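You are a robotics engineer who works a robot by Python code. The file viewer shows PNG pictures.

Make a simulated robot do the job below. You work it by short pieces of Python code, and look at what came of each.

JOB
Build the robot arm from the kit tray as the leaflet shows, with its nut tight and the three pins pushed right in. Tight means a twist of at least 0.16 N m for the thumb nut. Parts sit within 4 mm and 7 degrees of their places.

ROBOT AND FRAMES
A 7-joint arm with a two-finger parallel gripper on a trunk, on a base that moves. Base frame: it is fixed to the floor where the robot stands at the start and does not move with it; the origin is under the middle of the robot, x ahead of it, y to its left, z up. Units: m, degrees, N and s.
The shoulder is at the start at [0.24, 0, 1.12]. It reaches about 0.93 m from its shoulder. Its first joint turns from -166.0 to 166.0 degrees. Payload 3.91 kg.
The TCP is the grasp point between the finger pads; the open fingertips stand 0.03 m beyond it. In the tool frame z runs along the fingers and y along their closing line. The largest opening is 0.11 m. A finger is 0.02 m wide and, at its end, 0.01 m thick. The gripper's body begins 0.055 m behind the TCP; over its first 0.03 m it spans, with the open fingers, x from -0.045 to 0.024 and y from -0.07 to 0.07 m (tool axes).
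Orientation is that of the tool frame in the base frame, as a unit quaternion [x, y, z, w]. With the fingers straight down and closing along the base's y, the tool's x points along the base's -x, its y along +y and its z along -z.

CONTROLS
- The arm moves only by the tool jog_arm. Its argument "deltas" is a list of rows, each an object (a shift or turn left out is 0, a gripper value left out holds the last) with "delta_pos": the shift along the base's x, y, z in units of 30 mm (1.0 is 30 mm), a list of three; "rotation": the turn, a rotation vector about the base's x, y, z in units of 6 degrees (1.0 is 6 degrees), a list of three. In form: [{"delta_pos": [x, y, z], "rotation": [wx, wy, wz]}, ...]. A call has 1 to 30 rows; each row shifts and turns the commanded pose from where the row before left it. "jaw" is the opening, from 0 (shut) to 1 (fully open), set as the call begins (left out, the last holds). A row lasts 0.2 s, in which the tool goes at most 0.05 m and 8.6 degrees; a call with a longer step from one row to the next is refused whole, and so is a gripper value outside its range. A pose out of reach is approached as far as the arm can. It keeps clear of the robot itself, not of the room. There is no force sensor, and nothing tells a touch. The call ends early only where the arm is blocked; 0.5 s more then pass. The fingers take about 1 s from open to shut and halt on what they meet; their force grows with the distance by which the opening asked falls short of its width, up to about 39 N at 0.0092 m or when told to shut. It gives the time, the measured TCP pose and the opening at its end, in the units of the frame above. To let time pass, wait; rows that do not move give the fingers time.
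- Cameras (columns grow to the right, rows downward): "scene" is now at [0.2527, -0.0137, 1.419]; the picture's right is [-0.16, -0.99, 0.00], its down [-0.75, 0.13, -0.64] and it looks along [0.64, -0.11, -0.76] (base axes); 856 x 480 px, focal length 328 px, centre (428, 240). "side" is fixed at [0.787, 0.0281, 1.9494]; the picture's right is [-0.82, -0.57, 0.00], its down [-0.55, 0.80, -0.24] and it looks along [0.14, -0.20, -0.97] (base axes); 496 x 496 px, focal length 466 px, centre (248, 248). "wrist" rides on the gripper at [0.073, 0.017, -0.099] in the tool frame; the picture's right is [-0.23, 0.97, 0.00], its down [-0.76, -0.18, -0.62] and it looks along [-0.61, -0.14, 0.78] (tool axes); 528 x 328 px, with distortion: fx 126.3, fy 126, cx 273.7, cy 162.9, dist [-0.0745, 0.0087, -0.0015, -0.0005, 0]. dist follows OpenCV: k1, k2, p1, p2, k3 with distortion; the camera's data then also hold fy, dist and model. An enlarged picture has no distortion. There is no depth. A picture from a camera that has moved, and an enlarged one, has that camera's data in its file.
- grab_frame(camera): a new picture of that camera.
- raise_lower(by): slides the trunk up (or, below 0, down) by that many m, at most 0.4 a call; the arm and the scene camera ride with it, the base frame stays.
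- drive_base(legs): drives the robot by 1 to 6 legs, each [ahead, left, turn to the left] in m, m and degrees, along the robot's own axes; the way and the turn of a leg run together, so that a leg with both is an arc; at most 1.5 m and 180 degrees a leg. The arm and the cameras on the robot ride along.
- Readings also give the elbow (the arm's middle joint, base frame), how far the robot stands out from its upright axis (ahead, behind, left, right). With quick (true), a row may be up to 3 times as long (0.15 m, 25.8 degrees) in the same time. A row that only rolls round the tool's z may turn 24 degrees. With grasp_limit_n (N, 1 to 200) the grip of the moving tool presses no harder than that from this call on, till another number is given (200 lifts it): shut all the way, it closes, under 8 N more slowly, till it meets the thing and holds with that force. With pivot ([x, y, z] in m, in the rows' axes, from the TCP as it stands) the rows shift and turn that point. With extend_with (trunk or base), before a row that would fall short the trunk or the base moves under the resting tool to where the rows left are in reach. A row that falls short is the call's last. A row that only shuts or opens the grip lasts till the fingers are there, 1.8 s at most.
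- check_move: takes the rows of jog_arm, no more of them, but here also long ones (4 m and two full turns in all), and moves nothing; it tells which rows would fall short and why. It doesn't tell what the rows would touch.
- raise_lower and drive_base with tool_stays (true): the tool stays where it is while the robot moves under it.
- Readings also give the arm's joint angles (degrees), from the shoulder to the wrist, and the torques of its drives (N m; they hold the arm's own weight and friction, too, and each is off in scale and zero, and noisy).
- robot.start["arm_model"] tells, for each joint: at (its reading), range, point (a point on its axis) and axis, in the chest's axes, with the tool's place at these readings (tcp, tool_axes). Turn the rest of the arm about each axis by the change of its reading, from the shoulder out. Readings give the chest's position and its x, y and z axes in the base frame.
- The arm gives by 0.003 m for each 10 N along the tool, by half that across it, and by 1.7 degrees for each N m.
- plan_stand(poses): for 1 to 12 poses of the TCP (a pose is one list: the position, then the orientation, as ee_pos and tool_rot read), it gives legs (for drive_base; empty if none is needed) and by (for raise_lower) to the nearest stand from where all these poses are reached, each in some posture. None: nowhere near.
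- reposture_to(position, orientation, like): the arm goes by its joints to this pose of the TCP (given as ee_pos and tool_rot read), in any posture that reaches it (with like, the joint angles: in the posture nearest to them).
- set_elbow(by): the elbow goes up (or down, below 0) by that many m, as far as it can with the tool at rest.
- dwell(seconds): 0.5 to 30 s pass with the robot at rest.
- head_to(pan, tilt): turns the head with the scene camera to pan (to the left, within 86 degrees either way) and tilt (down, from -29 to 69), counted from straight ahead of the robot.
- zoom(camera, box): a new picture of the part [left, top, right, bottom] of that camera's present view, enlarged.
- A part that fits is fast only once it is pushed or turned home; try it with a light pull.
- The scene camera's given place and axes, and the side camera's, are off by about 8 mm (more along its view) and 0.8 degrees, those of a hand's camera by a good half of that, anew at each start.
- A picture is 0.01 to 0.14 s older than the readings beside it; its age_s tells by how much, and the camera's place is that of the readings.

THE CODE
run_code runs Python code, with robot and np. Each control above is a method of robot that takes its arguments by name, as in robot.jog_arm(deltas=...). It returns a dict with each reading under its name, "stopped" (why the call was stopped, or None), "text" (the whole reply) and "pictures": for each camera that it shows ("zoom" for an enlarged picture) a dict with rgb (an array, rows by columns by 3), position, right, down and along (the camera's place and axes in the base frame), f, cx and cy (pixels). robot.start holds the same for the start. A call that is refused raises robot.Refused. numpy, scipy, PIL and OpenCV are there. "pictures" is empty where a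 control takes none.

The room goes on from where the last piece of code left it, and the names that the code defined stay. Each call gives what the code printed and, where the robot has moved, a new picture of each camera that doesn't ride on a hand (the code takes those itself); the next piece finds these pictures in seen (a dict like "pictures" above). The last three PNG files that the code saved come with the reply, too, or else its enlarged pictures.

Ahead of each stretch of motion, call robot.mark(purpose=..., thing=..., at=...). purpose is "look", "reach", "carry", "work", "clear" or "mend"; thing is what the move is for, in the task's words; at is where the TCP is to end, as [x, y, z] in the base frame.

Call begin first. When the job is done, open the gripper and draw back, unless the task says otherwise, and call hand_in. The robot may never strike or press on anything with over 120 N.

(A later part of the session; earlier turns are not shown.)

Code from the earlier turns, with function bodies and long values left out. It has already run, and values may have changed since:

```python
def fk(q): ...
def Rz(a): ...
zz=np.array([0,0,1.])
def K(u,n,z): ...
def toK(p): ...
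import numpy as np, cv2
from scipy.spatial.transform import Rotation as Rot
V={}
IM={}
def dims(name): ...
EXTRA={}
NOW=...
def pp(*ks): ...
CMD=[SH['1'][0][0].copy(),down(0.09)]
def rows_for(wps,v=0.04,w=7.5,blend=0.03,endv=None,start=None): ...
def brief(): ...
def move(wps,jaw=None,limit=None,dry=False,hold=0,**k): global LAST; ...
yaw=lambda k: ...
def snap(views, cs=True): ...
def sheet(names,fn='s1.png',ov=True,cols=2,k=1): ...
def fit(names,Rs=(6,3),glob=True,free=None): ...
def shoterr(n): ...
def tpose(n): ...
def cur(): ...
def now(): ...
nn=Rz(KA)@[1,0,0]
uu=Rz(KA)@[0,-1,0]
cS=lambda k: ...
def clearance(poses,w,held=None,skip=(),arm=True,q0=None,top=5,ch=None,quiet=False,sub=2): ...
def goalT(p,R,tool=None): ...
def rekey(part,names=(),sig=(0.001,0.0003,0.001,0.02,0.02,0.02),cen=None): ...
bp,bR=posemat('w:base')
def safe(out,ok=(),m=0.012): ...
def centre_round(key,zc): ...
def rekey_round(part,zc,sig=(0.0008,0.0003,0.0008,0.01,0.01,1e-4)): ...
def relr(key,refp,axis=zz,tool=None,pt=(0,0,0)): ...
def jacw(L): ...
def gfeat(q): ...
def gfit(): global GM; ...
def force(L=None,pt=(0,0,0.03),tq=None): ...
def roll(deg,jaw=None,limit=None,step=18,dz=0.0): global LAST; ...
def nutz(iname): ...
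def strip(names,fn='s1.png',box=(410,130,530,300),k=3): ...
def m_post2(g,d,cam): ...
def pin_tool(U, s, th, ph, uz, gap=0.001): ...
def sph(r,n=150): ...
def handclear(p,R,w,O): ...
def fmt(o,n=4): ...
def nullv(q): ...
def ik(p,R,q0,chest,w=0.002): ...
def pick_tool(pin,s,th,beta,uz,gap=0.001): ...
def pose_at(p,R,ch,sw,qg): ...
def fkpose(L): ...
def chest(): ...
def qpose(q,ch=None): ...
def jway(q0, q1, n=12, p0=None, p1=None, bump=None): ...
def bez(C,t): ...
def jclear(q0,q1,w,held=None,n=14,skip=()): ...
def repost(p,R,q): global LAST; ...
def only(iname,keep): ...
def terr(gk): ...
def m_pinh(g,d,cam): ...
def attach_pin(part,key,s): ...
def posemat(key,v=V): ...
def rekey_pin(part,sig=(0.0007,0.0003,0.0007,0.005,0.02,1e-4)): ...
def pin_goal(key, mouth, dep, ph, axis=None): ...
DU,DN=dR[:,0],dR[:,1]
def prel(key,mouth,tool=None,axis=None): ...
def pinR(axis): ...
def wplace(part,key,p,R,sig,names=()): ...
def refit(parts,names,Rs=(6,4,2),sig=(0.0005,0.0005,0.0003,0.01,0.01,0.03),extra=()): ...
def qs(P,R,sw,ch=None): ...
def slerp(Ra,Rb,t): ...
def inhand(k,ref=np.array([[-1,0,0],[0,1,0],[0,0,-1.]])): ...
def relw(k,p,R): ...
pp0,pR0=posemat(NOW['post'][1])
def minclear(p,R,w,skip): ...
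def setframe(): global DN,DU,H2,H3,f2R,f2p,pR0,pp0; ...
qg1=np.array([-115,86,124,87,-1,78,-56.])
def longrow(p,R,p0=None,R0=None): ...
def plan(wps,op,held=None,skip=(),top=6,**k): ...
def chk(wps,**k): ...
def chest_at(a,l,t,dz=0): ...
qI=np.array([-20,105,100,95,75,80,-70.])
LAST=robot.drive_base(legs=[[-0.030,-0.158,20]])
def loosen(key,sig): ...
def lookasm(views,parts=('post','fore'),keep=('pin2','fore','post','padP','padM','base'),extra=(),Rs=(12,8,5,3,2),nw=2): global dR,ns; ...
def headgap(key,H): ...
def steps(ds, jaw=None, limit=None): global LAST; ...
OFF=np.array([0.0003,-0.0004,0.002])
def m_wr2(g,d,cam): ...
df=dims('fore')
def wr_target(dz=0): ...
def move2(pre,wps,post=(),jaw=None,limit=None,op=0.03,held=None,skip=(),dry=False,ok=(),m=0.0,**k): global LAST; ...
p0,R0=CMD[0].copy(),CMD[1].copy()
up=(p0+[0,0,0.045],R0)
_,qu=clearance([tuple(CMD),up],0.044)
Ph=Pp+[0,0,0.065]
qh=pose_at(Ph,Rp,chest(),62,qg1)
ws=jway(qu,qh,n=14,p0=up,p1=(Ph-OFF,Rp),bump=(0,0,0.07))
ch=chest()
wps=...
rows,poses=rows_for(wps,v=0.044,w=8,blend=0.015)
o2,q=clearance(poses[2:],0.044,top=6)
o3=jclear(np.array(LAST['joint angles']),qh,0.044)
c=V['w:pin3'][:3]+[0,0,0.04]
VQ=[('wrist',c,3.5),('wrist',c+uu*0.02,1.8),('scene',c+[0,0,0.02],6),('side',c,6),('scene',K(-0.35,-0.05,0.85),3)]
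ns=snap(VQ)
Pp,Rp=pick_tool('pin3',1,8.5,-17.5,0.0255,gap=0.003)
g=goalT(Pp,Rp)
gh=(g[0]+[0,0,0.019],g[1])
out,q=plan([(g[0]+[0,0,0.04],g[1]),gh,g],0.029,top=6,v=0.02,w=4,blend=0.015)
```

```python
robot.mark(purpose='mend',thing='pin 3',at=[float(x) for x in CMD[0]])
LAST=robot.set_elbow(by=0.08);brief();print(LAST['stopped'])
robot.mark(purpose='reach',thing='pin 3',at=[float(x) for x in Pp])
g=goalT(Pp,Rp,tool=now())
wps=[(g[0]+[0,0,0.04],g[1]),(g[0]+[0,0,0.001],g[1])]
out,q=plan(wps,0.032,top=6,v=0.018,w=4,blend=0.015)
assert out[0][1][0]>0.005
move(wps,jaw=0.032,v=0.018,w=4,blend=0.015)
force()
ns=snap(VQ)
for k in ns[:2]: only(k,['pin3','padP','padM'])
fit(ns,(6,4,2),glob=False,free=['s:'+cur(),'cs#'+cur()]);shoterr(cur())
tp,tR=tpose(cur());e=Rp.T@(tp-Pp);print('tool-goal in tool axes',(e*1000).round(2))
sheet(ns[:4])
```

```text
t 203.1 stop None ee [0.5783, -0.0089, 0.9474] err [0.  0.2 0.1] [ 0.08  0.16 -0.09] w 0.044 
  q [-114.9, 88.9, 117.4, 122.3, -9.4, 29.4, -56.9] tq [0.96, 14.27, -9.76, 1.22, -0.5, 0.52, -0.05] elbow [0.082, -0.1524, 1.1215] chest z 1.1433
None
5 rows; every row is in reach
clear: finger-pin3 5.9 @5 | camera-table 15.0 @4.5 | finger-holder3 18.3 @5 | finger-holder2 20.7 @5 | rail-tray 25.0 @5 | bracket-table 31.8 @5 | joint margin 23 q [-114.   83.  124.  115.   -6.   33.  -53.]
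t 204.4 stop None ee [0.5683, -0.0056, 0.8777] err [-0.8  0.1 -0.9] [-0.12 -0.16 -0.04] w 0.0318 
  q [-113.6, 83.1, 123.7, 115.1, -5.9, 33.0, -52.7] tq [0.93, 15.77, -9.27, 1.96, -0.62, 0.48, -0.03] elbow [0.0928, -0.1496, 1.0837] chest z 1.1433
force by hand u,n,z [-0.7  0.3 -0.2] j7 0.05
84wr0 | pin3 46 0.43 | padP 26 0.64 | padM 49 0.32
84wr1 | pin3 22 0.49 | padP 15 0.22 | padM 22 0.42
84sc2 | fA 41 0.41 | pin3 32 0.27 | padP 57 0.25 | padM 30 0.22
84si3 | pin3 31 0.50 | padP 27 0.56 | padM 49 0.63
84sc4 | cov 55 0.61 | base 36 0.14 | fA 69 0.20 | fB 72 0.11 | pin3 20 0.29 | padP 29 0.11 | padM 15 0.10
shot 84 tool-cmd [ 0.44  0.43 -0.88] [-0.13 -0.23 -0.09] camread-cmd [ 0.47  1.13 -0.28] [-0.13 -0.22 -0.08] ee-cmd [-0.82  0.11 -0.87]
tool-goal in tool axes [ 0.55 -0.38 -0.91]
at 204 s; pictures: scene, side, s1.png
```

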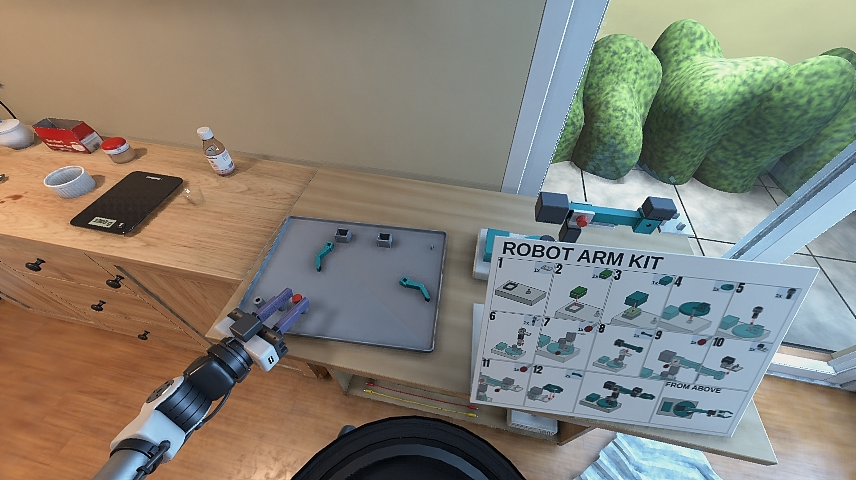

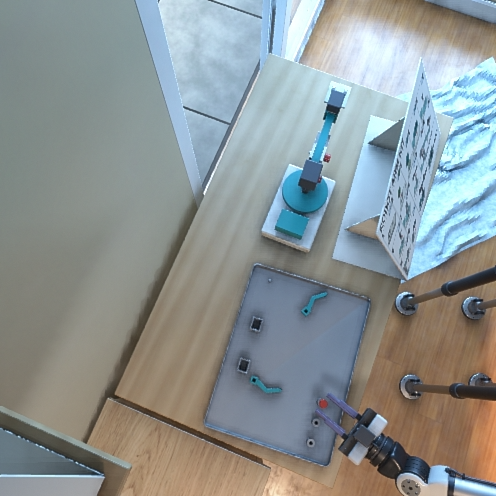

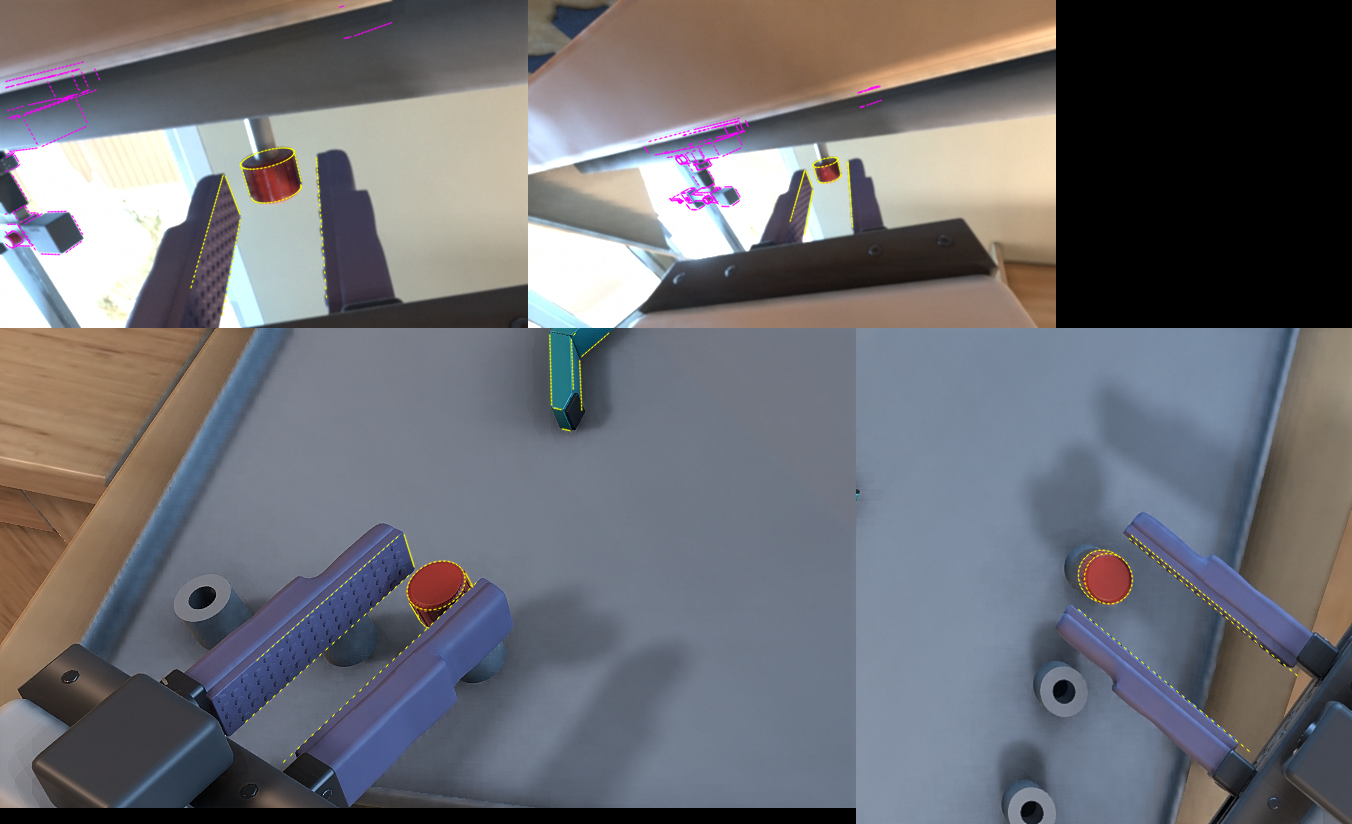

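```python
steps([Rp@[-0.0005,0.0003,0.0009],[0,0,0],[0,0,0],[0,0,0]],jaw=0.0,limit=30)
ns=snap(VQ)
for k in ns[:2]: only(k,['pin3','padP','padM'])
fit(ns,(4,2),glob=False,free=['s:'+cur(),'cs#'+cur()]);shoterr(cur())
k3='t:pin3';attach_pin('pin3',k3,1);centre_round(k3,0.042)
force()
setframe();dR=np.c_[DU,DN,zz]
PH3=0
pre=pin_goal(k3,H3,0.0425,PH3);print(toK(pre[0]))
p0,R0=CMD[0].copy(),CMD[1].copy()
up=(p0+[0,0,0.045],R0)
_,qu=clearance([tuple(CMD),up],0.017,quiet=True)
A_=(pre[0]-uu*0.28+nn*0.016+[0,0,0.062],pre[1]);qA=pose_at(*A_,chest(),70,qI);print(qu.round(),qA.round())
ws=jway(qu,qA,n=10,p0=up,p1=A_,bump=(0,0,0.05))
wps=ws+[(pre[0]-OFF*0.5-uu*0.006+nn*0.002+[0,0,0.055],pre[1]),(pre[0]-OFF*0.5,pre[1])]
rows,poses=rows_for(wps,v=0.046,w=8.2,blend=0.015,start=up);print(len(rows))
out,q=clearance([up]+poses,0.017,held='pin3',skip=('pin3',),q0=qu,top=14)
```

```text
t 205.3 stop None ee [0.5703, -0.0054, 0.8788] err [ 0.2  0.1 -0.1] [-0.12 -0.16 -0.04] w 0.0166 
  q [-113.5, 83.2, 123.6, 115.2, -6.0, 32.9, -52.8] tq [0.87, 15.45, -9.38, 1.64, -0.67, 0.57, -0.02] elbow [0.0923, -0.1455, 1.0815] chest z 1.1433
85wr0 | pin3 36 0.52 | padP 25 0.61 | padM 46 0.35
85wr1 | pin3 18 0.48 | padP 14 0.45 | padM 22 0.32
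85sc2 | fA 41 0.37 | pin3 14 0.20 | padP 54 0.12 | padM 28 0.34
85si3 | pin3 28 0.68 | padP 27 0.57 | padM 46 0.59
85sc4 | cov 54 0.59 | base 36 0.14 | fA 69 0.19 | fB 71 0.11 | pin3 7 0.02 | padP 28 0.17 | padM 15 0.10
shot 85 tool-cmd [ 0.48  0.56 -0.21] [-0.11 -0.22 -0.11] camread-cmd [0.42 0.64 0.55] [-0.12 -0.21 -0.1 ] ee-cmd [ 0.2   0.09 -0.13]
[0.0502 0.     0.0307] [-0.9895 -0.0014 -0.1444]
force by hand u,n,z [-1.  -0.   0.2] j7 0.06
[ 0.1516 -0.07    1.0276]
[-115.   88.  120.  120.   -8.   31.  -56.] [-37. 117.  83. 114.  70.  81. -61.]
29
clear: held-wr 4.8 @27.5 | held-fore 6.0 @28.5 | bump-leaflet 13.5 @29 | held-holder3 23.1 @0 | rail-leaflet 35.6 @29 | finger-wr 36.5 @29 | camera-table 38.9 @0 | held-holder2 40.3 @0 | finger-fore 40.9 @23 | flange-leaflet 41.8 @29 | held-post 42.1 @25 | held-tray 45.1 @0 | camera-tray 45.4 @1 | held-pin2 45.8 @25 | joint margin 1 q [  8. 108.  93.  99.  81.  84. -88.]
at 205 s; pictures: scene, side, 952_zoom.png, 954_zoom.png, 955_zoom.png
```

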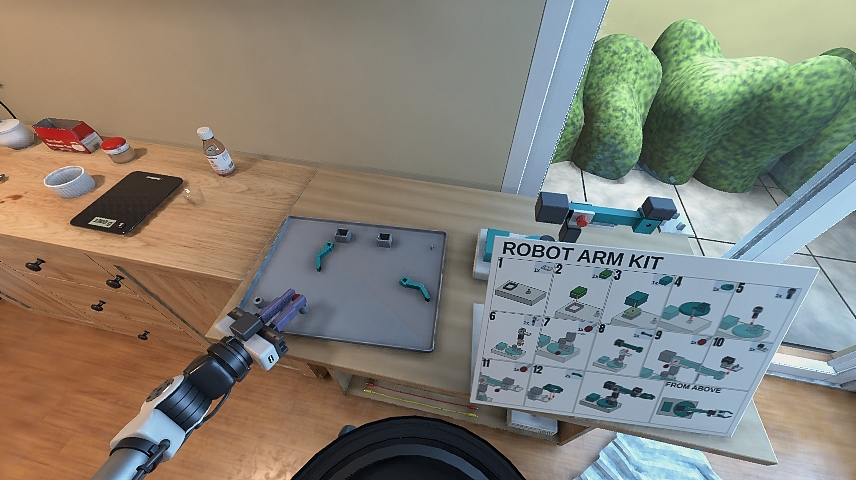

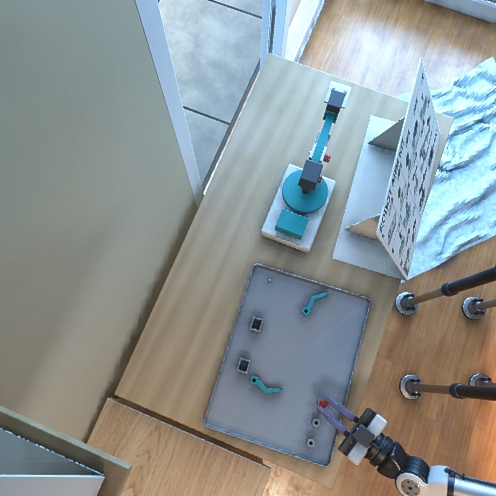

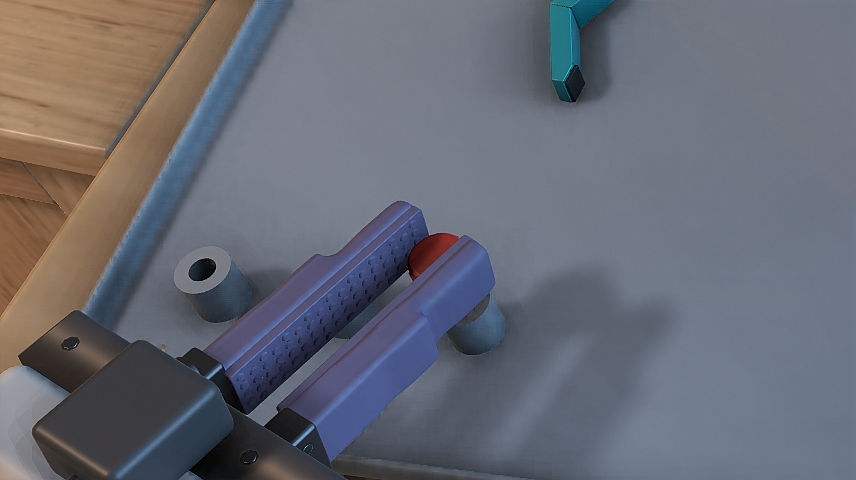

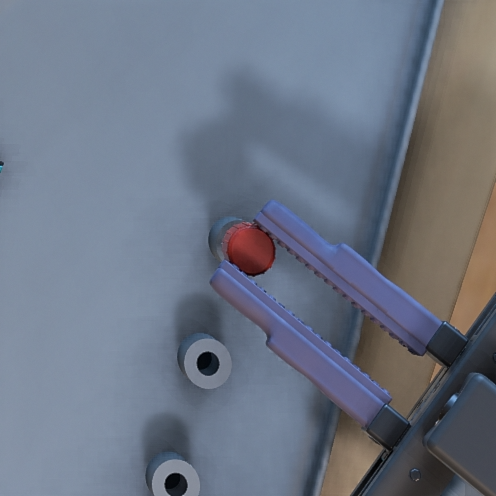

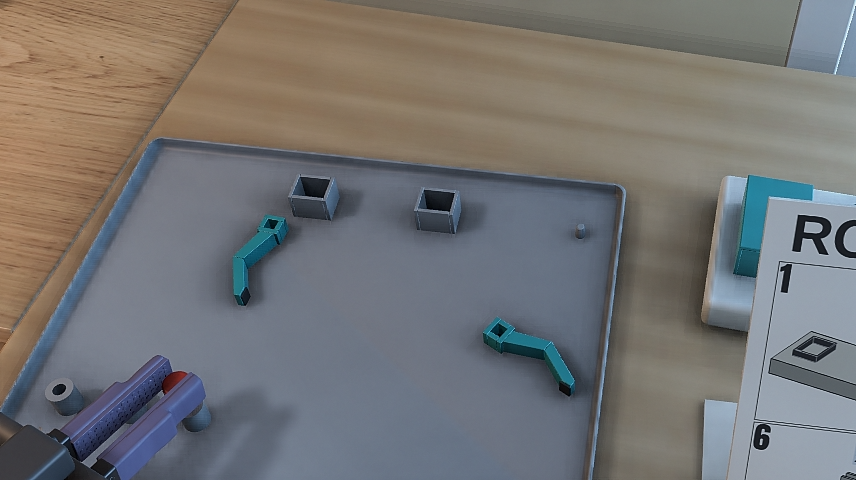

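```python
pre=pin_goal(k3,H3,0.041,PH3)
hov=(pre[0]-OFF*0.5+[0,0,0.056],pre[1])
A_=(pre[0]-uu*0.27+nn*0.012+[0,0,0.062],pre[1]);qA=pose_at(*A_,chest(),70,qI)
ws=jway(qu,qA,n=10,p0=up,p1=A_,bump=(0,0,0.045))
robot.mark(purpose='carry',thing='pin 3',at=[float(x) for x in pre[0]])
out,q=move2([zz*0.005,zz*0.012,zz*0.016],[up]+ws+[hov],op=0.017,held='pin3',skip=('pin3',),dry=True,v=0.047,w=8.3,blend=0.012)
```

```text
31 rows; every row is in reach
clear: held-holder3 -9.0 @1.5 | held-tray 0.1 @0 | held-table 5.2 @0 | camera-table 14.0 @0 | held-wr 14.4 @31 | finger-holder3 17.8 @0 | finger-holder2 22.9 @0 | rail-tray 25.4 @0 | joint margin 1 q [  8. 113.  90.  96.  76.  87. -86.]
Traceback (most recent call last):
  File "code174", line 6, in <module>
    out,q=move2([zz*0.005,zz*0.012,zz*0.016],[up]+ws+[hov],op=0.017,held='pin3',skip=('pin3',),dry=True,v=0.047,w=8.3,blend=0.012)
          ~~~~~^^^^^^^^^^^^^^^^^^^^^^^^^^^^^^^^^^^^^^^^^^^^^^^^^^^^^^^^^^^^^^^^^^^^^^^^^^^^^^^^^^^^^^^^^^^^^^^^^^^^^^^^^^^^^^^^^^^
  File "code164", line 9, in move2
    assert t.startswith('every row') and len(rows)<=30
           ^^^^^^^^^^^^^^^^^^^^^^^^^^^^^^^^^^^^^^^^^^^
AssertionError
at 205 s; pictures: scene, side
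```

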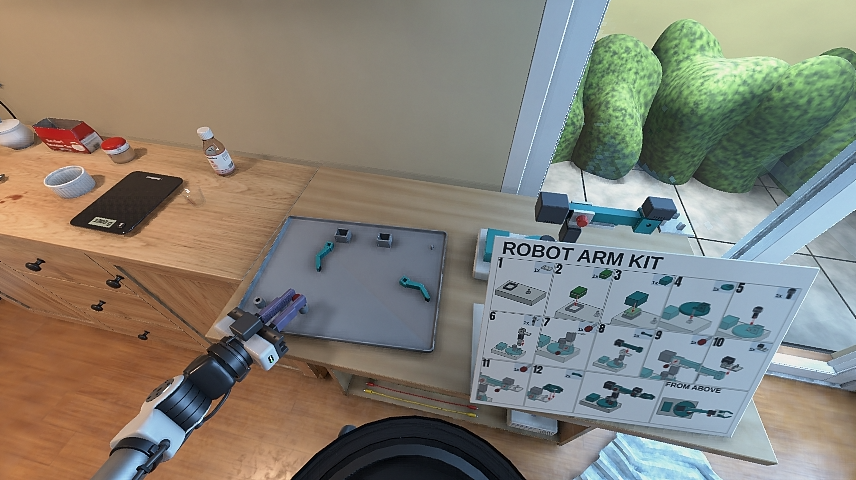

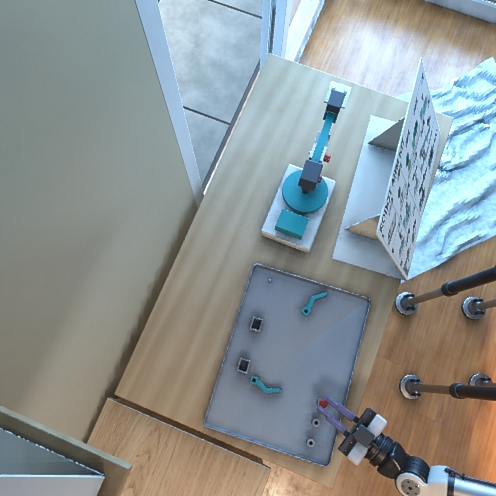

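```python
out,q=plan([(p0+[0,0,0.042],R0)],0.017,v=0.018,top=3)
move([(p0+[0,0,0.042],R0)],v=0.018)
assert not LAST['stopped'] and abs(LAST['ee_pos'][2]-CMD[0][2])<0.004
tp,tR=now();a,A=posemat(k3);c=tp+tR@(a+A[:,2]*0.025)
ns=snap([('wrist',c,3.5),('scene',c,6),('side',c,6),('scene',K(-0.35,-0.05,0.85),3)])
only(ns[0],['pin3','padP','padM'])
fit(ns,(4,2),glob=False,free=['s:'+cur(),'cs#'+cur(),k3]);shoterr(cur());print(V[k3]*1000)
nlift=list(ns);slift=cur()
pre=pin_goal(k3,H3,0.041,PH3);hov=(pre[0]-OFF*0.5+[0,0,0.056],pre[1])
A_=(pre[0]-uu*0.27+nn*0.012+[0,0,0.062],pre[1]);qA=pose_at(*A_,chest(),70,qI)
ws=jway(np.array(LAST['joint angles']),qA,n=10,p0=tuple(CMD),p1=A_,bump=(0,0,0.045))
out,q=plan(ws+[hov],0.017,held='pin3',skip=('pin3',),top=10,v=0.045,w=8.1,blend=0.012)
safe(out,m=0.013)
move(ws+[hov],v=0.045,w=8.1,blend=0.012)
force()
V3=[('wrist',H3-DN*0.02+zz*0.04,3),('wrist',H3,1.8),('scene',H3+zz*0.02,5),('side',H3-DN*0.05+zz*0.04,4.5)]
KEEP3=['pin3','fore','wr','padP','padM','base']
lookasm(V3,parts=('fore','wr'),keep=KEEP3,Rs=(6,4,2))
prel(k3,H3)
sheet(ns,k=1.2)
```

```text
5 rows; every row is in reach
clear: camera-table 14.0 @0 | finger-holder3 17.8 @0 | finger-holder2 22.9 @0 | joint margin 23 q [-115.   88.  120.  120.   -8.   31.  -56.]
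t 206.6 stop None ee [0.5694, -0.0059, 0.9198] err [-0.7 -0.4 -1.1] [-0.05 -0.16 -0.13] w 0.0165 
  q [-114.6, 87.7, 120.2, 119.4, -8.0, 31.7, -55.6] tq [1.24, 14.68, -9.75, 1.43, -0.68, 0.6, -0.02] elbow [0.0845, -0.1502, 1.114] chest z 1.1433
86wr0 | pin3 48 0.41 | padP 22 0.54 | padM 37 0.23
86sc1 | fA 48 0.26 | pin3 17 0.16 | padP 54 0.19 | padM 28 0.13
86si2 | pin3 26 0.41 | padP 27 0.53 | padM 45 0.36
86sc3 | cov 55 0.53 | base 36 0.14 | fA 69 0.15 | fB 72 0.10 | pin3 9 0.12 | padP 28 0.10 | padM 17 0.10
shot 86 tool-cmd [ 0.25 -0.09 -0.97] [-0.05 -0.14 -0.09] camread-cmd [-0.08  0.28 -0.17] [-0.06 -0.13 -0.08] ee-cmd [-0.7  -0.41 -1.13]
[ 0.03   -0.043   0.0517 -2.1793  0.7305 -0.    ]
28 rows; every row is in reach
clear: held-wr 14.4 @28 | held-holder3 20.2 @0 | held-fore 35.0 @24.5 | camera-table 36.4 @0 | held-holder2 38.7 @0 | finger-fore 42.1 @23 | held-tray 42.2 @0 | held-post 42.7 @25.5 | camera-tray 42.8 @1 | finger-wr 44.2 @27 | joint margin 1 q [  8. 113.  89.  96.  76.  88. -86.]
t 212.7 stop None ee [0.8691, -0.5745, 1.084] err [-1.9  0.9  1.4] [0.13 0.05 0.25] w 0.0165 
  q [7.7, 111.1, 86.8, 95.6, 76.9, 90.6, -86.1] tq [0.67, 18.11, -10.3, -2.48, 0.27, -0.24, 0.0] elbow [0.6898, -0.2547, 1.2668] chest z 1.135
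force by hand u,n,z [ 0.3 -0.1 -0.9] j7 0.08
87wr0 | base 16 0.60 | fore 61 0.20 | wr 43 0.67 | pin3 25 0.37 | padP 19 0.47 | padM 27 0.81
87wr1 | base 21 0.16 | fore 59 0.23 | wr 39 0.59 | pin3 21 0.33 | padP 14 0.45 | padM 20 0.81
87sc2 | post 124 0.33 | fore 152 0.16 | wr 82 0.41 | pin2 38 0.70 | pin3 11 0.48 | padP 28 1.12 | padM 23 1.17
87si3 | post 120 0.31 | fore 179 0.36 | wr 178 0.33 | pin2 33 0.58 | pin3 29 0.27 | padP 3 0.42 | padM 5 0.23
shot 87 tool-cmd [-1.79  1.05  1.98] [0.14 0.12 0.11] camread-cmd [-1.66  1.23  1.49] [0.14 0.08 0.12] ee-cmd [-1.93  0.91  1.37]
w:fore_87 [ 0.9125 -0.4449  0.982 ] [ -0.22   0.11 -74.82]
w:wr_87 [ 0.943  -0.5559  0.9873] [ -0.01  -0.73 -74.77]
tip u,n,z [-1.89 -6.39 56.84] head [ -1.82 -42.51  56.89] axis u,z deg [-0.11 -0.08]
at 213 s; pictures: scene, side, s1.png
```

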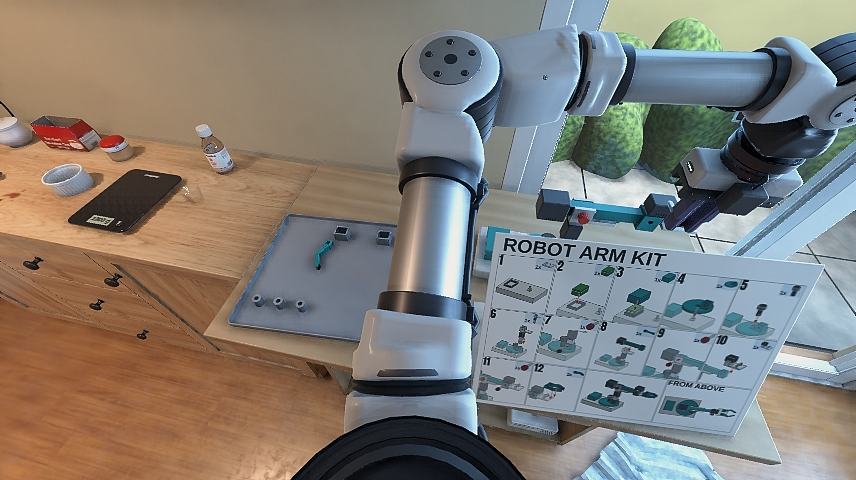

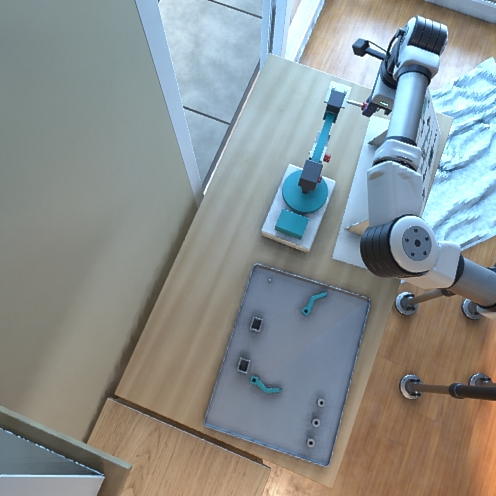

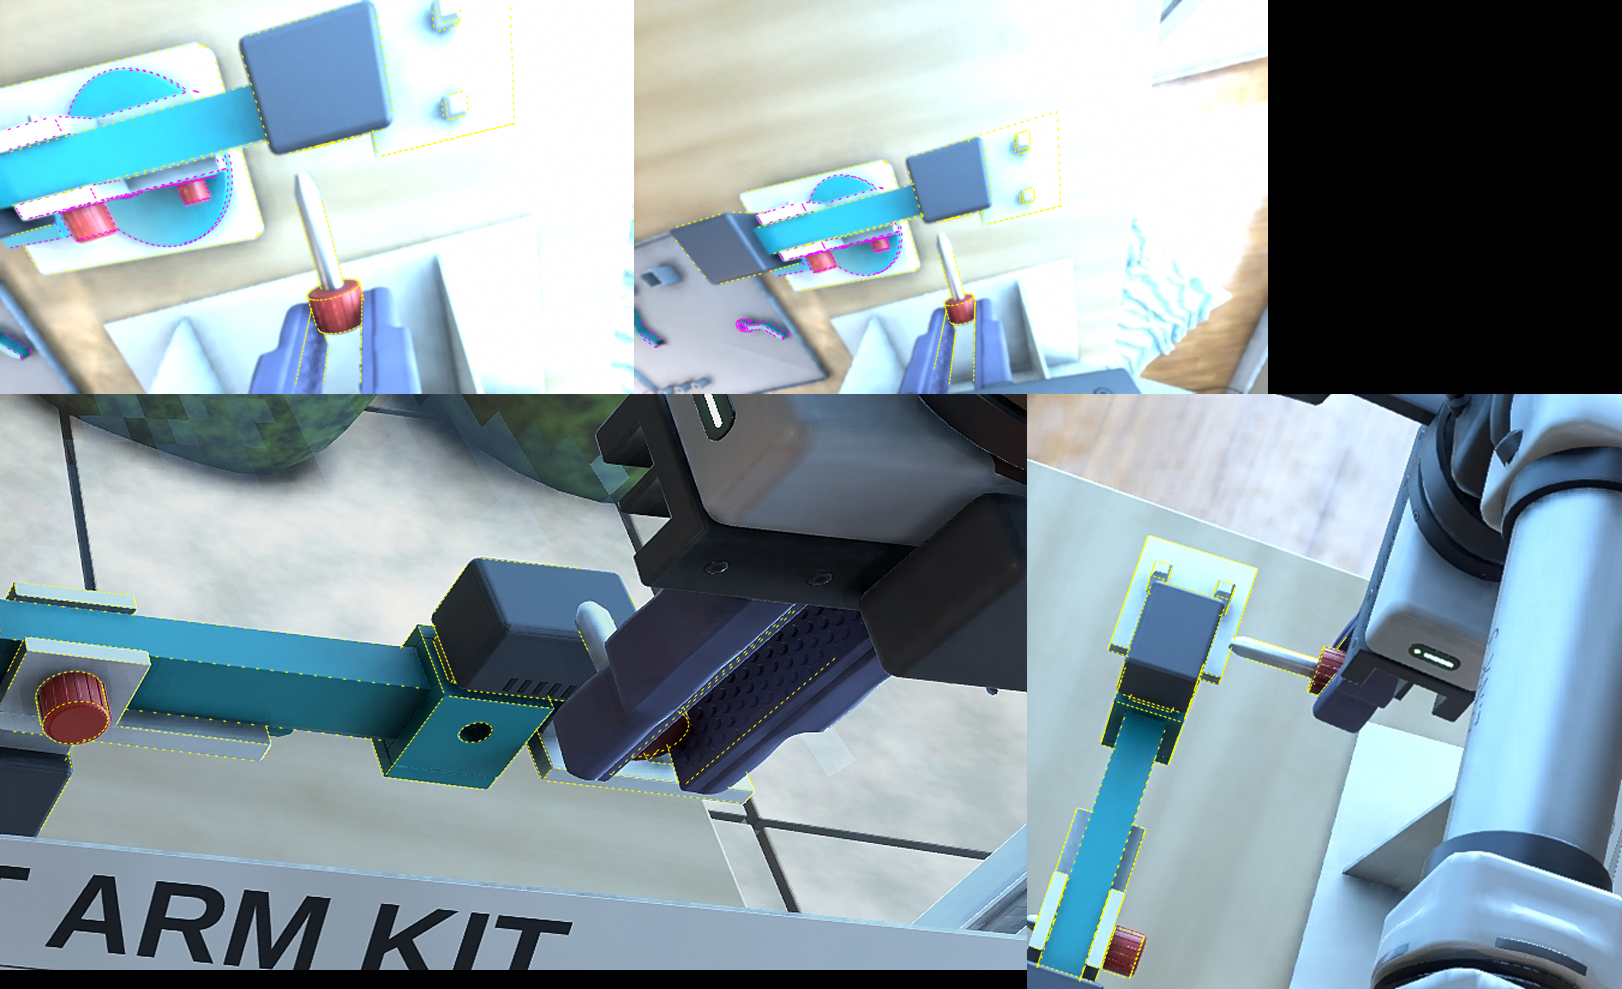

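```python
fit(nlift+ns,(3,2),glob=False,free=['s:'+slift,'cs#'+slift,'s:'+cur(),'cs#'+cur(),k3]);print(V[k3]*1000);prel(k3,H3)
for ph_ in(0,10,15,20):
    print(ph_,minclear(*pin_goal(k3,H3,0.0405,ph_),0.017,('pin3',)),'|',minclear(*pin_goal(k3,H3,-0.001,ph_),0.017,('pin3',)),'|',minclear(*pin_goal(k3,H3,0.001,ph_),0.0235,('pin3',)))
PH3=15
g0=goalT(*pin_goal(k3,H3+zz*0.025,0.041,PH3*0.7));g1=goalT(*pin_goal(k3,H3,0.0405,PH3))
out,q=plan([g0,g1],0.017,held='pin3',skip=('pin3',),top=6,v=0.014,w=3.5,blend=0.01)
```

```text
86wr0 | pin3 48 0.37 | padP 21 0.56 | padM 37 0.23
86sc1 | fA 48 0.29 | pin3 17 0.19 | padP 54 0.14 | padM 28 0.12
86si2 | pin3 26 0.46 | padP 28 0.62 | padM 45 0.33
86sc3 | cov 55 0.54 | base 36 0.14 | fA 69 0.11 | fB 72 0.10 | pin3 9 0.13 | padP 28 0.10 | padM 16 0.09
87wr0 | base 16 0.48 | fore 62 0.18 | wr 37 0.59 | pin3 25 0.35 | padP 18 0.46 | padM 27 0.81
87wr1 | base 20 0.25 | fore 59 0.30 | wr 35 0.64 | pin3 21 0.31 | padP 14 0.45 | padM 20 0.81
87sc2 | post 124 0.33 | fore 152 0.19 | wr 83 0.43 | pin2 37 0.67 | pin3 10 0.61 | padP 11 1.55 | padM 26 0.21
87si3 | post 120 0.31 | fore 176 0.35 | wr 176 0.33 | pin2 33 0.58 | pin3 29 0.16 | padP 4 0.31 | padM 5 0.15
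[ 0.0309 -0.0242  0.0146 -1.9821 -1.4241 -0.    ]
tip u,n,z [-1.71 -6.41 56.63] head [ -1.64 -42.53  56.73] axis u,z deg [-0.1  -0.15]
0 bump-leaflet 15.5 finger-wr 34.8 rail-leaflet 37.5 | finger-wr 1.0 finger-fore 2.5 finger-post 33.9 | finger-wr -2.2 finger-fore 4.5 finger-post 31.1
10 bump-leaflet 16.5 finger-wr 34.8 rail-leaflet 39.3 | finger-wr 0.2 finger-fore 2.5 finger-post 34.2 | finger-wr -0.3 finger-fore 4.5 finger-post 31.3
15 bump-leaflet 16.6 finger-wr 34.8 rail-leaflet 40.0 | finger-wr 1.0 finger-fore 2.5 finger-post 34.6 | finger-wr 1.5 finger-fore 4.5 finger-post 31.7
20 bump-leaflet 16.3 finger-wr 35.0 rail-leaflet 39.4 | finger-fore 2.5 finger-wr 2.7 finger-post 33.9 | finger-wr 3.0 finger-fore 4.5 finger-post 31.7
6 rows; every row is in reach
clear: held-fore 2.8 @6 | held-wr 4.0 @4 | bump-leaflet 17.7 @6 | finger-wr 33.3 @6 | flange-leaflet 38.7 @6 | rail-leaflet 41.2 @6 | joint margin 14 q [ -1. 100.  85. 106.  87.  76. -89.]
at 213 s; pictures: scene, side
```

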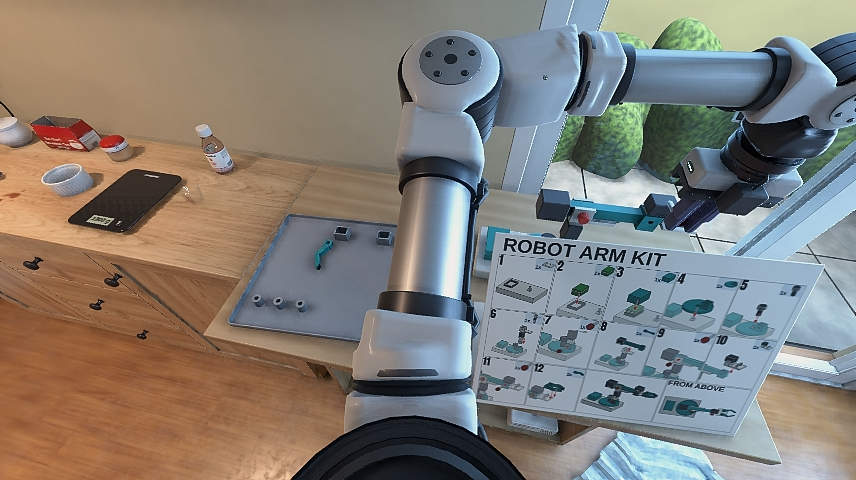

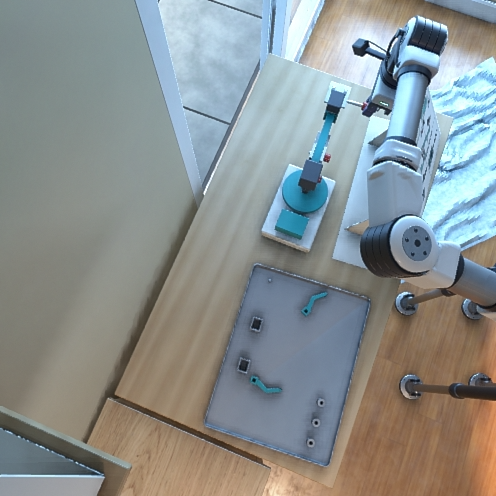

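```python
PH3=22
g0=goalT(*pin_goal(k3,H3+zz*0.025,0.0425,PH3*0.6));g1=goalT(*pin_goal(k3,H3,0.042,PH3))
out,q=plan([g0,g1],0.017,held='pin3',skip=('pin3',),top=10,v=0.014,w=4,blend=0.01)
safe(out,ok=[('held','fore'),('held','wr')],m=0.013)
move([g0,g1],v=0.014,w=4,blend=0.01)
force()
V3=[('wrist',H3-DN*0.02,3.5),('wrist',H3-DU*0.02,1.8),('scene',H3+zz*0.005-DU*0.02,5),('side',H3-DN*0.02,6)]
lookasm(V3,parts=('fore','wr'),keep=KEEP3,Rs=(6,4,2))
prel(k3,H3)
sheet(ns,k=1.2)
```

```text
7 rows; every row is in reach
clear: held-fore 4.3 @7 | held-wr 5.4 @5 | bump-leaflet 16.0 @7 | flange-leaflet 33.2 @7 | finger-wr 34.9 @7 | rail-leaflet 38.8 @7 | finger-fore 43.9 @7 | finger-leaflet 51.7 @7 | held-post 52.0 @7 | forearm-leaflet 56.0 @7 | joint margin 14 q [ -5.  97.  84. 110.  89.  71. -90.]
t 214.5 stop None ee [0.87, -0.5681, 1.0236] err [ 0.4  0.3 -0.6] [-0.02 -0.1  -0.05] w 0.0165 
  q [-5.3, 99.9, 84.7, 109.1, 86.6, 69.3, -89.2] tq [1.28, 18.72, -10.93, -1.43, 0.02, -0.47, -0.15] elbow [0.6702, -0.1737, 1.194] chest z 1.129
force by hand u,n,z [-1.3 -0.4  0.6] j7 -0.08
88wr0 | base 8 0.54 | fore 59 0.94 | wr 48 0.49 | pin3 44 0.48 | padP 19 0.64 | padM 29 1.46
88wr1 | base 27 0.13 | fore 81 0.77 | wr 58 0.34 | pin3 23 0.30 | padP 14 0.63 | padM 21 0.95
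88sc2 | post 162 0.35 | fore 78 0.31 | pin2 38 0.63 | padM 5 1.27
88si3 | post 126 0.42 | fore 165 0.61 | wr 120 0.26 | pin2 12 0.91 | pin3 14 0.11
shot 88 tool-cmd [ 1.8  -0.03  0.27] [ 0.05 -0.1  -0.17] camread-cmd [1.72 0.31 0.36] [ 0.07 -0.09 -0.16] ee-cmd [ 0.41  0.31 -0.57]
w:fore_88 [ 0.9131 -0.4449  0.9817] [  0.02   0.13 -75.21]
w:wr_88 [ 0.9429 -0.5555  0.9877] [ -0.12  -0.94 -74.67]
tip u,n,z [ 2.04 -2.33 -0.77] head [  1.88 -38.45  -0.89] axis u,z deg [0.26 0.18]
at 214 s; pictures: scene, side, s1.png
```

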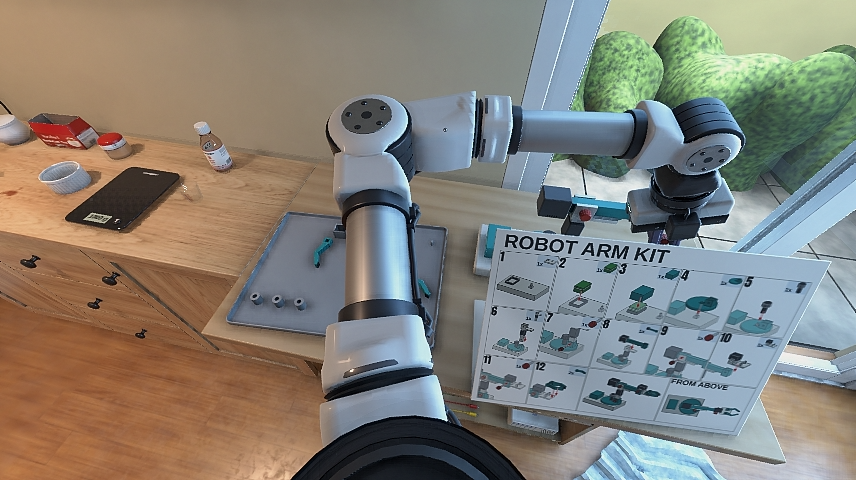

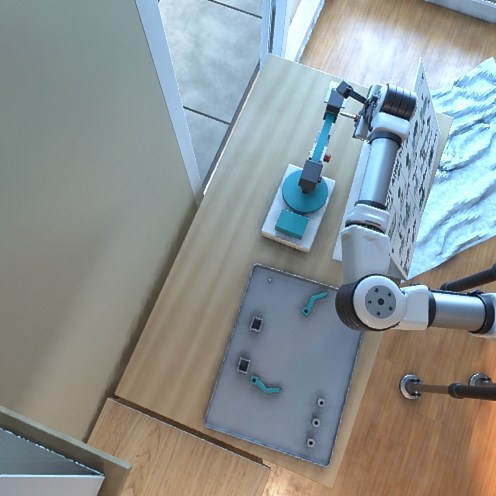

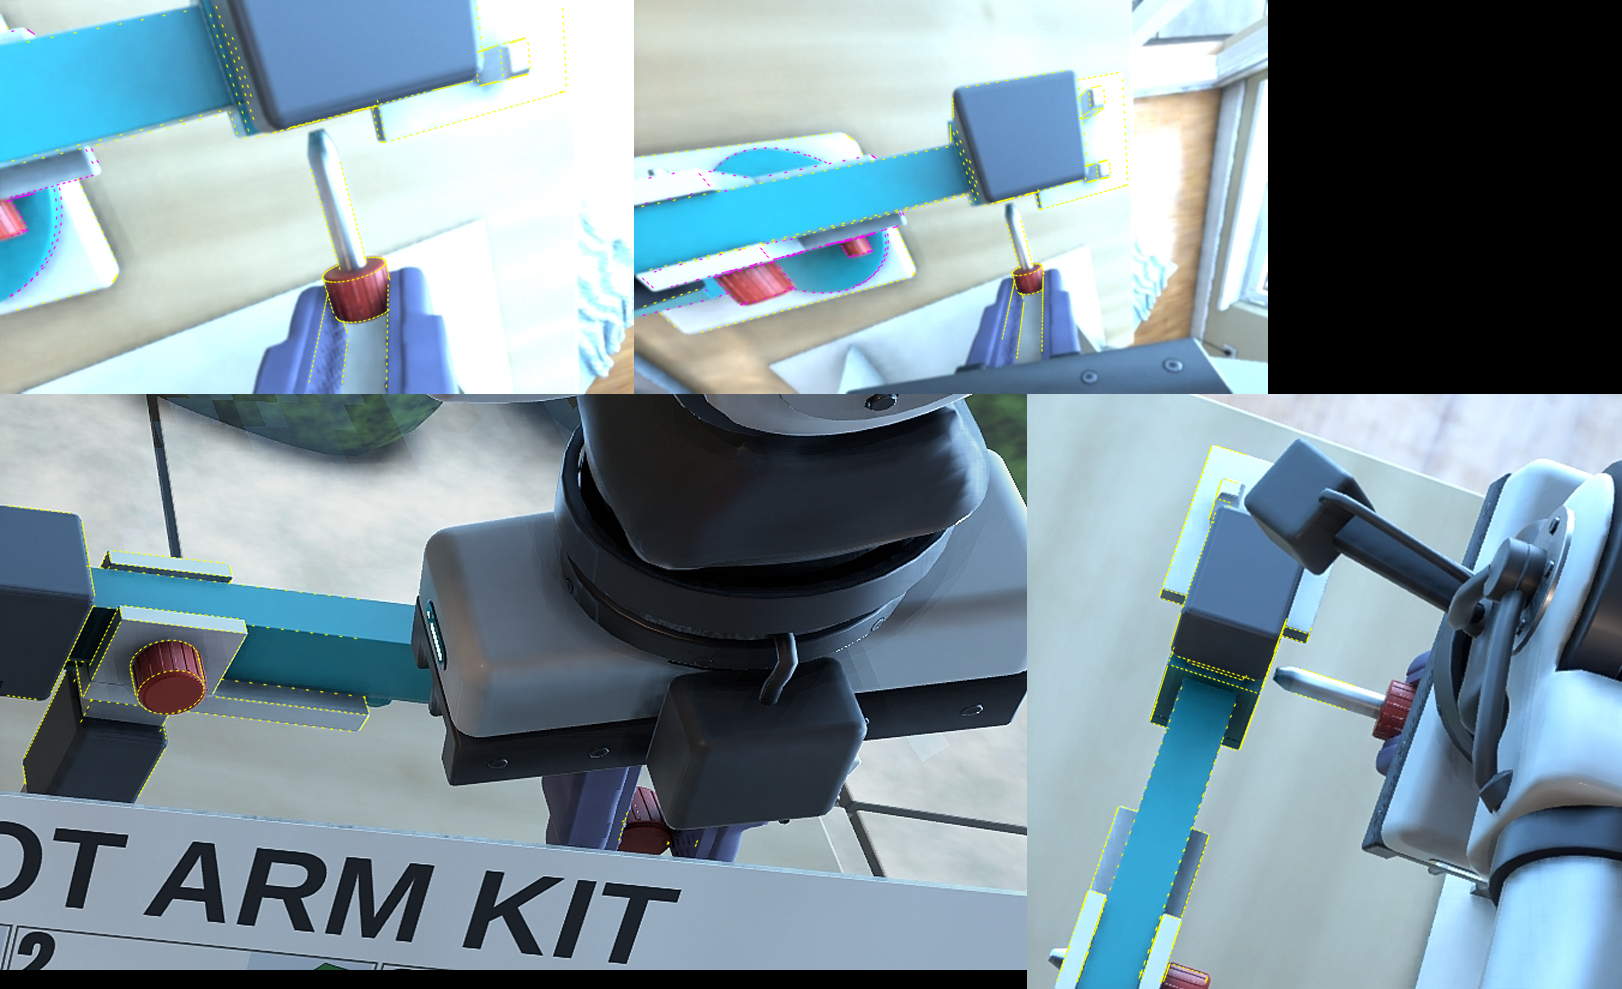

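```python
for part in('fore','wr'):
    NOW[part]=(NOW[part][0],'w:%s_87'%part)
    for n_ in ns: IM[n_]['parts'][part]=NOW[part]
n87=[k for k in IM if k.startswith('87')]
fit(n87+ns,(4,3,2),glob=False,free=['s:87','cs#87','s:'+cur(),'cs#'+cur(),'w:fore_87','w:wr_87']);shoterr(cur());pp('w:fore_87');pp('w:wr_87')
def setframe():
    global DU,DN,H2,H3,pp0,pR0,f2p,f2R,dR
    pp0,pR0=posemat(NOW['post'][1]);f2p,f2R=posemat(NOW['fore'][1]);dpo=dims('post2');df=dims('fore')
    DU=Rz(yaw(NOW['fore'][1]))[:,0];DN=np.cross(zz,DU);dR=np.c_[DU,DN,zz]
    H2=pp0+pR0@[0,-dpo.b,dpo.hz];H3=f2p+f2R@[df.x,-df.b,df.hz2]
setframe();prel(k3,H3)
w_p,w_R=posemat(NOW['wr'][1]);dw=dims('wr2');print('plug hole - socket hole',(dR.T@(w_p+w_R@[dw.ox,-df.b,dw.hz0]-H3)*1000).round(2))
g1=goalT(*pin_goal(k3,H3,0.0385,PH3));g2=goalT(*pin_goal(k3,H3,0.027,PH3))
print((dR.T@(g1[0]-CMD[0])*1000).round(2),(dR.T@(g2[0]-CMD[0])*1000).round(2))
```

```text
87wr0 | base 16 0.42 | fore 57 0.24 | wr 44 0.62 | pin3 25 0.35 | padP 18 0.46 | padM 27 0.81
87wr1 | base 21 0.24 | fore 59 0.39 | wr 32 0.89 | pin3 21 0.31 | padP 14 0.45 | padM 20 0.81
87sc2 | post 124 0.37 | fore 151 0.18 | wr 83 0.41 | pin2 38 0.65 | pin3 13 0.68 | padP 24 1.78 | padM 26 0.97
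87si3 | post 120 0.31 | fore 169 0.47 | wr 176 0.31 | pin2 33 0.58 | pin3 29 0.13 | padP 4 0.08 | padM 5 0.11
88wr0 | base 8 0.54 | fore 67 1.11 | wr 47 0.49 | pin3 44 0.48 | padP 19 0.64 | padM 29 1.46
88wr1 | base 28 0.16 | fore 78 0.43 | wr 57 0.35 | pin3 23 0.30 | padP 14 0.63 | padM 21 0.95
88sc2 | post 162 0.37 | fore 76 0.27 | pin2 38 0.63 | padM 5 0.48
88si3 | post 126 0.42 | fore 165 0.49 | wr 120 0.29 | pin2 12 0.91 | pin3 14 0.20
shot 88 tool-cmd [ 1.91 -0.49 -0.25] [ 0.08 -0.09 -0.14] camread-cmd [1.72 0.31 0.36] [ 0.07 -0.09 -0.16] ee-cmd [ 0.41  0.31 -0.57]
w:fore_87 [ 0.9126 -0.4447  0.982 ] [ -0.03  -0.07 -74.95]
w:wr_87 [ 0.943  -0.5558  0.9873] [ -0.07  -0.7  -74.7 ]
tip u,n,z [ 2.83 -2.42 -2.06] head [  2.89 -38.54  -2.16] axis u,z deg [-0.09  0.17]
plug hole - socket hole [ 0.47  0.53 -0.45]
[-2.86  0.12  2.24] [-2.86 11.62  2.24]
at 214 s; pictures: none, as the robot has not moved
```

```python
robot.mark(purpose='work',thing='pin 3',at=[float(x) for x in pin_goal(k3,H3,0,PH3)[0]])
steps([dR@np.array(d)*0.001 for d in([-1.6,0,1.0],[-0.8,0.6,0.4],[0,2.5,0],[0,3.5,0],[0,3.2,0],[0,1.7,0])])
force()
def tied(keys=('fore','wr')):
    # the wrist part sits in the forearm's socket
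    kf,kw=NOW['fore'][1],NOW['wr'][1];df=dims('fore');dw=dims('wr2')
    def f(v):
        p,R=posemat(kf,v);a,A=posemat(kw,v)
        d=R.T@(a+A@[dw.ox,0,dw.hz0]-p)-[df.x+0.0002,0.0002,df.hz2];r=Rot.from_matrix(R.T@A).as_rotvec()-[0,-0.011,0]
        return np.r_[d/0.0003,r/0.008]
    EXTRA['tie'+kf]=([kf,kw],f)
def lookend(views,keep,extra=(),Rs=(12,8,5,3,2),dn=0.0,nw=2,post=False):
    # dn: guessed shift of the socket to the back
    global ns
    ns=snap(views)
    for k in ns[:nw]: only(k,list(keep))
    for k in ns[nw:]: only(k,[p for p in IM[k]['parts'] if p not in('post','pin1','pin2','upper','forearm','hand','leaf')])
    fr=['s:'+cur(),'cs#'+cur()]+list(extra);piv=K(0.0,0,0.98);Rd=Rz(np.degrees(dn/0.148))
    for part in('fore','wr'):
        p,R=posemat(NOW[part][1]);key='w:%s_%s'%(part,cur());wplace(part,key,piv+Rd@(p-piv),Rd@R,(0.003,0.003,0.001,0.03,0.02,0.05),ns);fr.append(key)
    tied();fit(ns,Rs,glob=False,free=fr);shoterr(cur());pp(NOW['fore'][1]);pp(NOW['wr'][1]);setframe();print('H3',toK(H3))
lookend(V3,KEEP3,Rs=(16,12,8,5,3,2),dn=0.001)
prel(k3,H3)
sheet(ns,k=1.2)
```

```text
t 216.0 stop None ee [0.8804, -0.5645, 1.0263] err [ 0.3 -1.4  0.7] [ 0.09 -0.09 -0.04] w 0.0165 
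  q [-5.4, 99.8, 84.5, 107.5, 85.9, 69.6, -87.4] tq [0.81, 18.89, -11.84, -1.63, 0.15, -0.59, -0.04] elbow [0.6702, -0.1737, 1.194] chest z 1.129
force by hand u,n,z [-1.1 -0.1  1.9] j7 0.03
89wr0 | base 8 0.26 | fore 38 0.35 | wr 42 0.51 | pin3 45 0.59 | padP 22 0.56 | padM 38 1.21
89wr1 | base 17 0.30 | fore 44 0.29 | wr 33 0.58 | pin3 19 0.36 | padP 14 0.52 | padM 21 0.79
89sc2 | fore 77 0.20 | wr 3 0.07 | pin3 7 0.36 | padP 13 0.50 | padM 11 0.65
89si3 | fore 170 0.39 | wr 86 0.29 | pin3 12 0.11
shot 89 tool-cmd [ 0.07 -0.45  0.77] [ 0.14 -0.05 -0.19] camread-cmd [ 0.32 -0.45  1.32] [ 0.12 -0.04 -0.12] ee-cmd [ 0.33 -1.39  0.73]
w:fore_89 [ 0.9124 -0.4445  0.9822] [ -0.59  -0.06 -74.8 ]
w:wr_89 [ 0.943  -0.5553  0.9879] [ -0.64  -0.86 -74.63]
H3 [ 0.1484 -0.0094  1.0051]
tip u,n,z [ 0.21  6.87 -0.02] head [  0.15 -29.25  -0.12] axis u,z deg [0.1  0.16]
at 216 s; pictures: scene, side, s1.png
```

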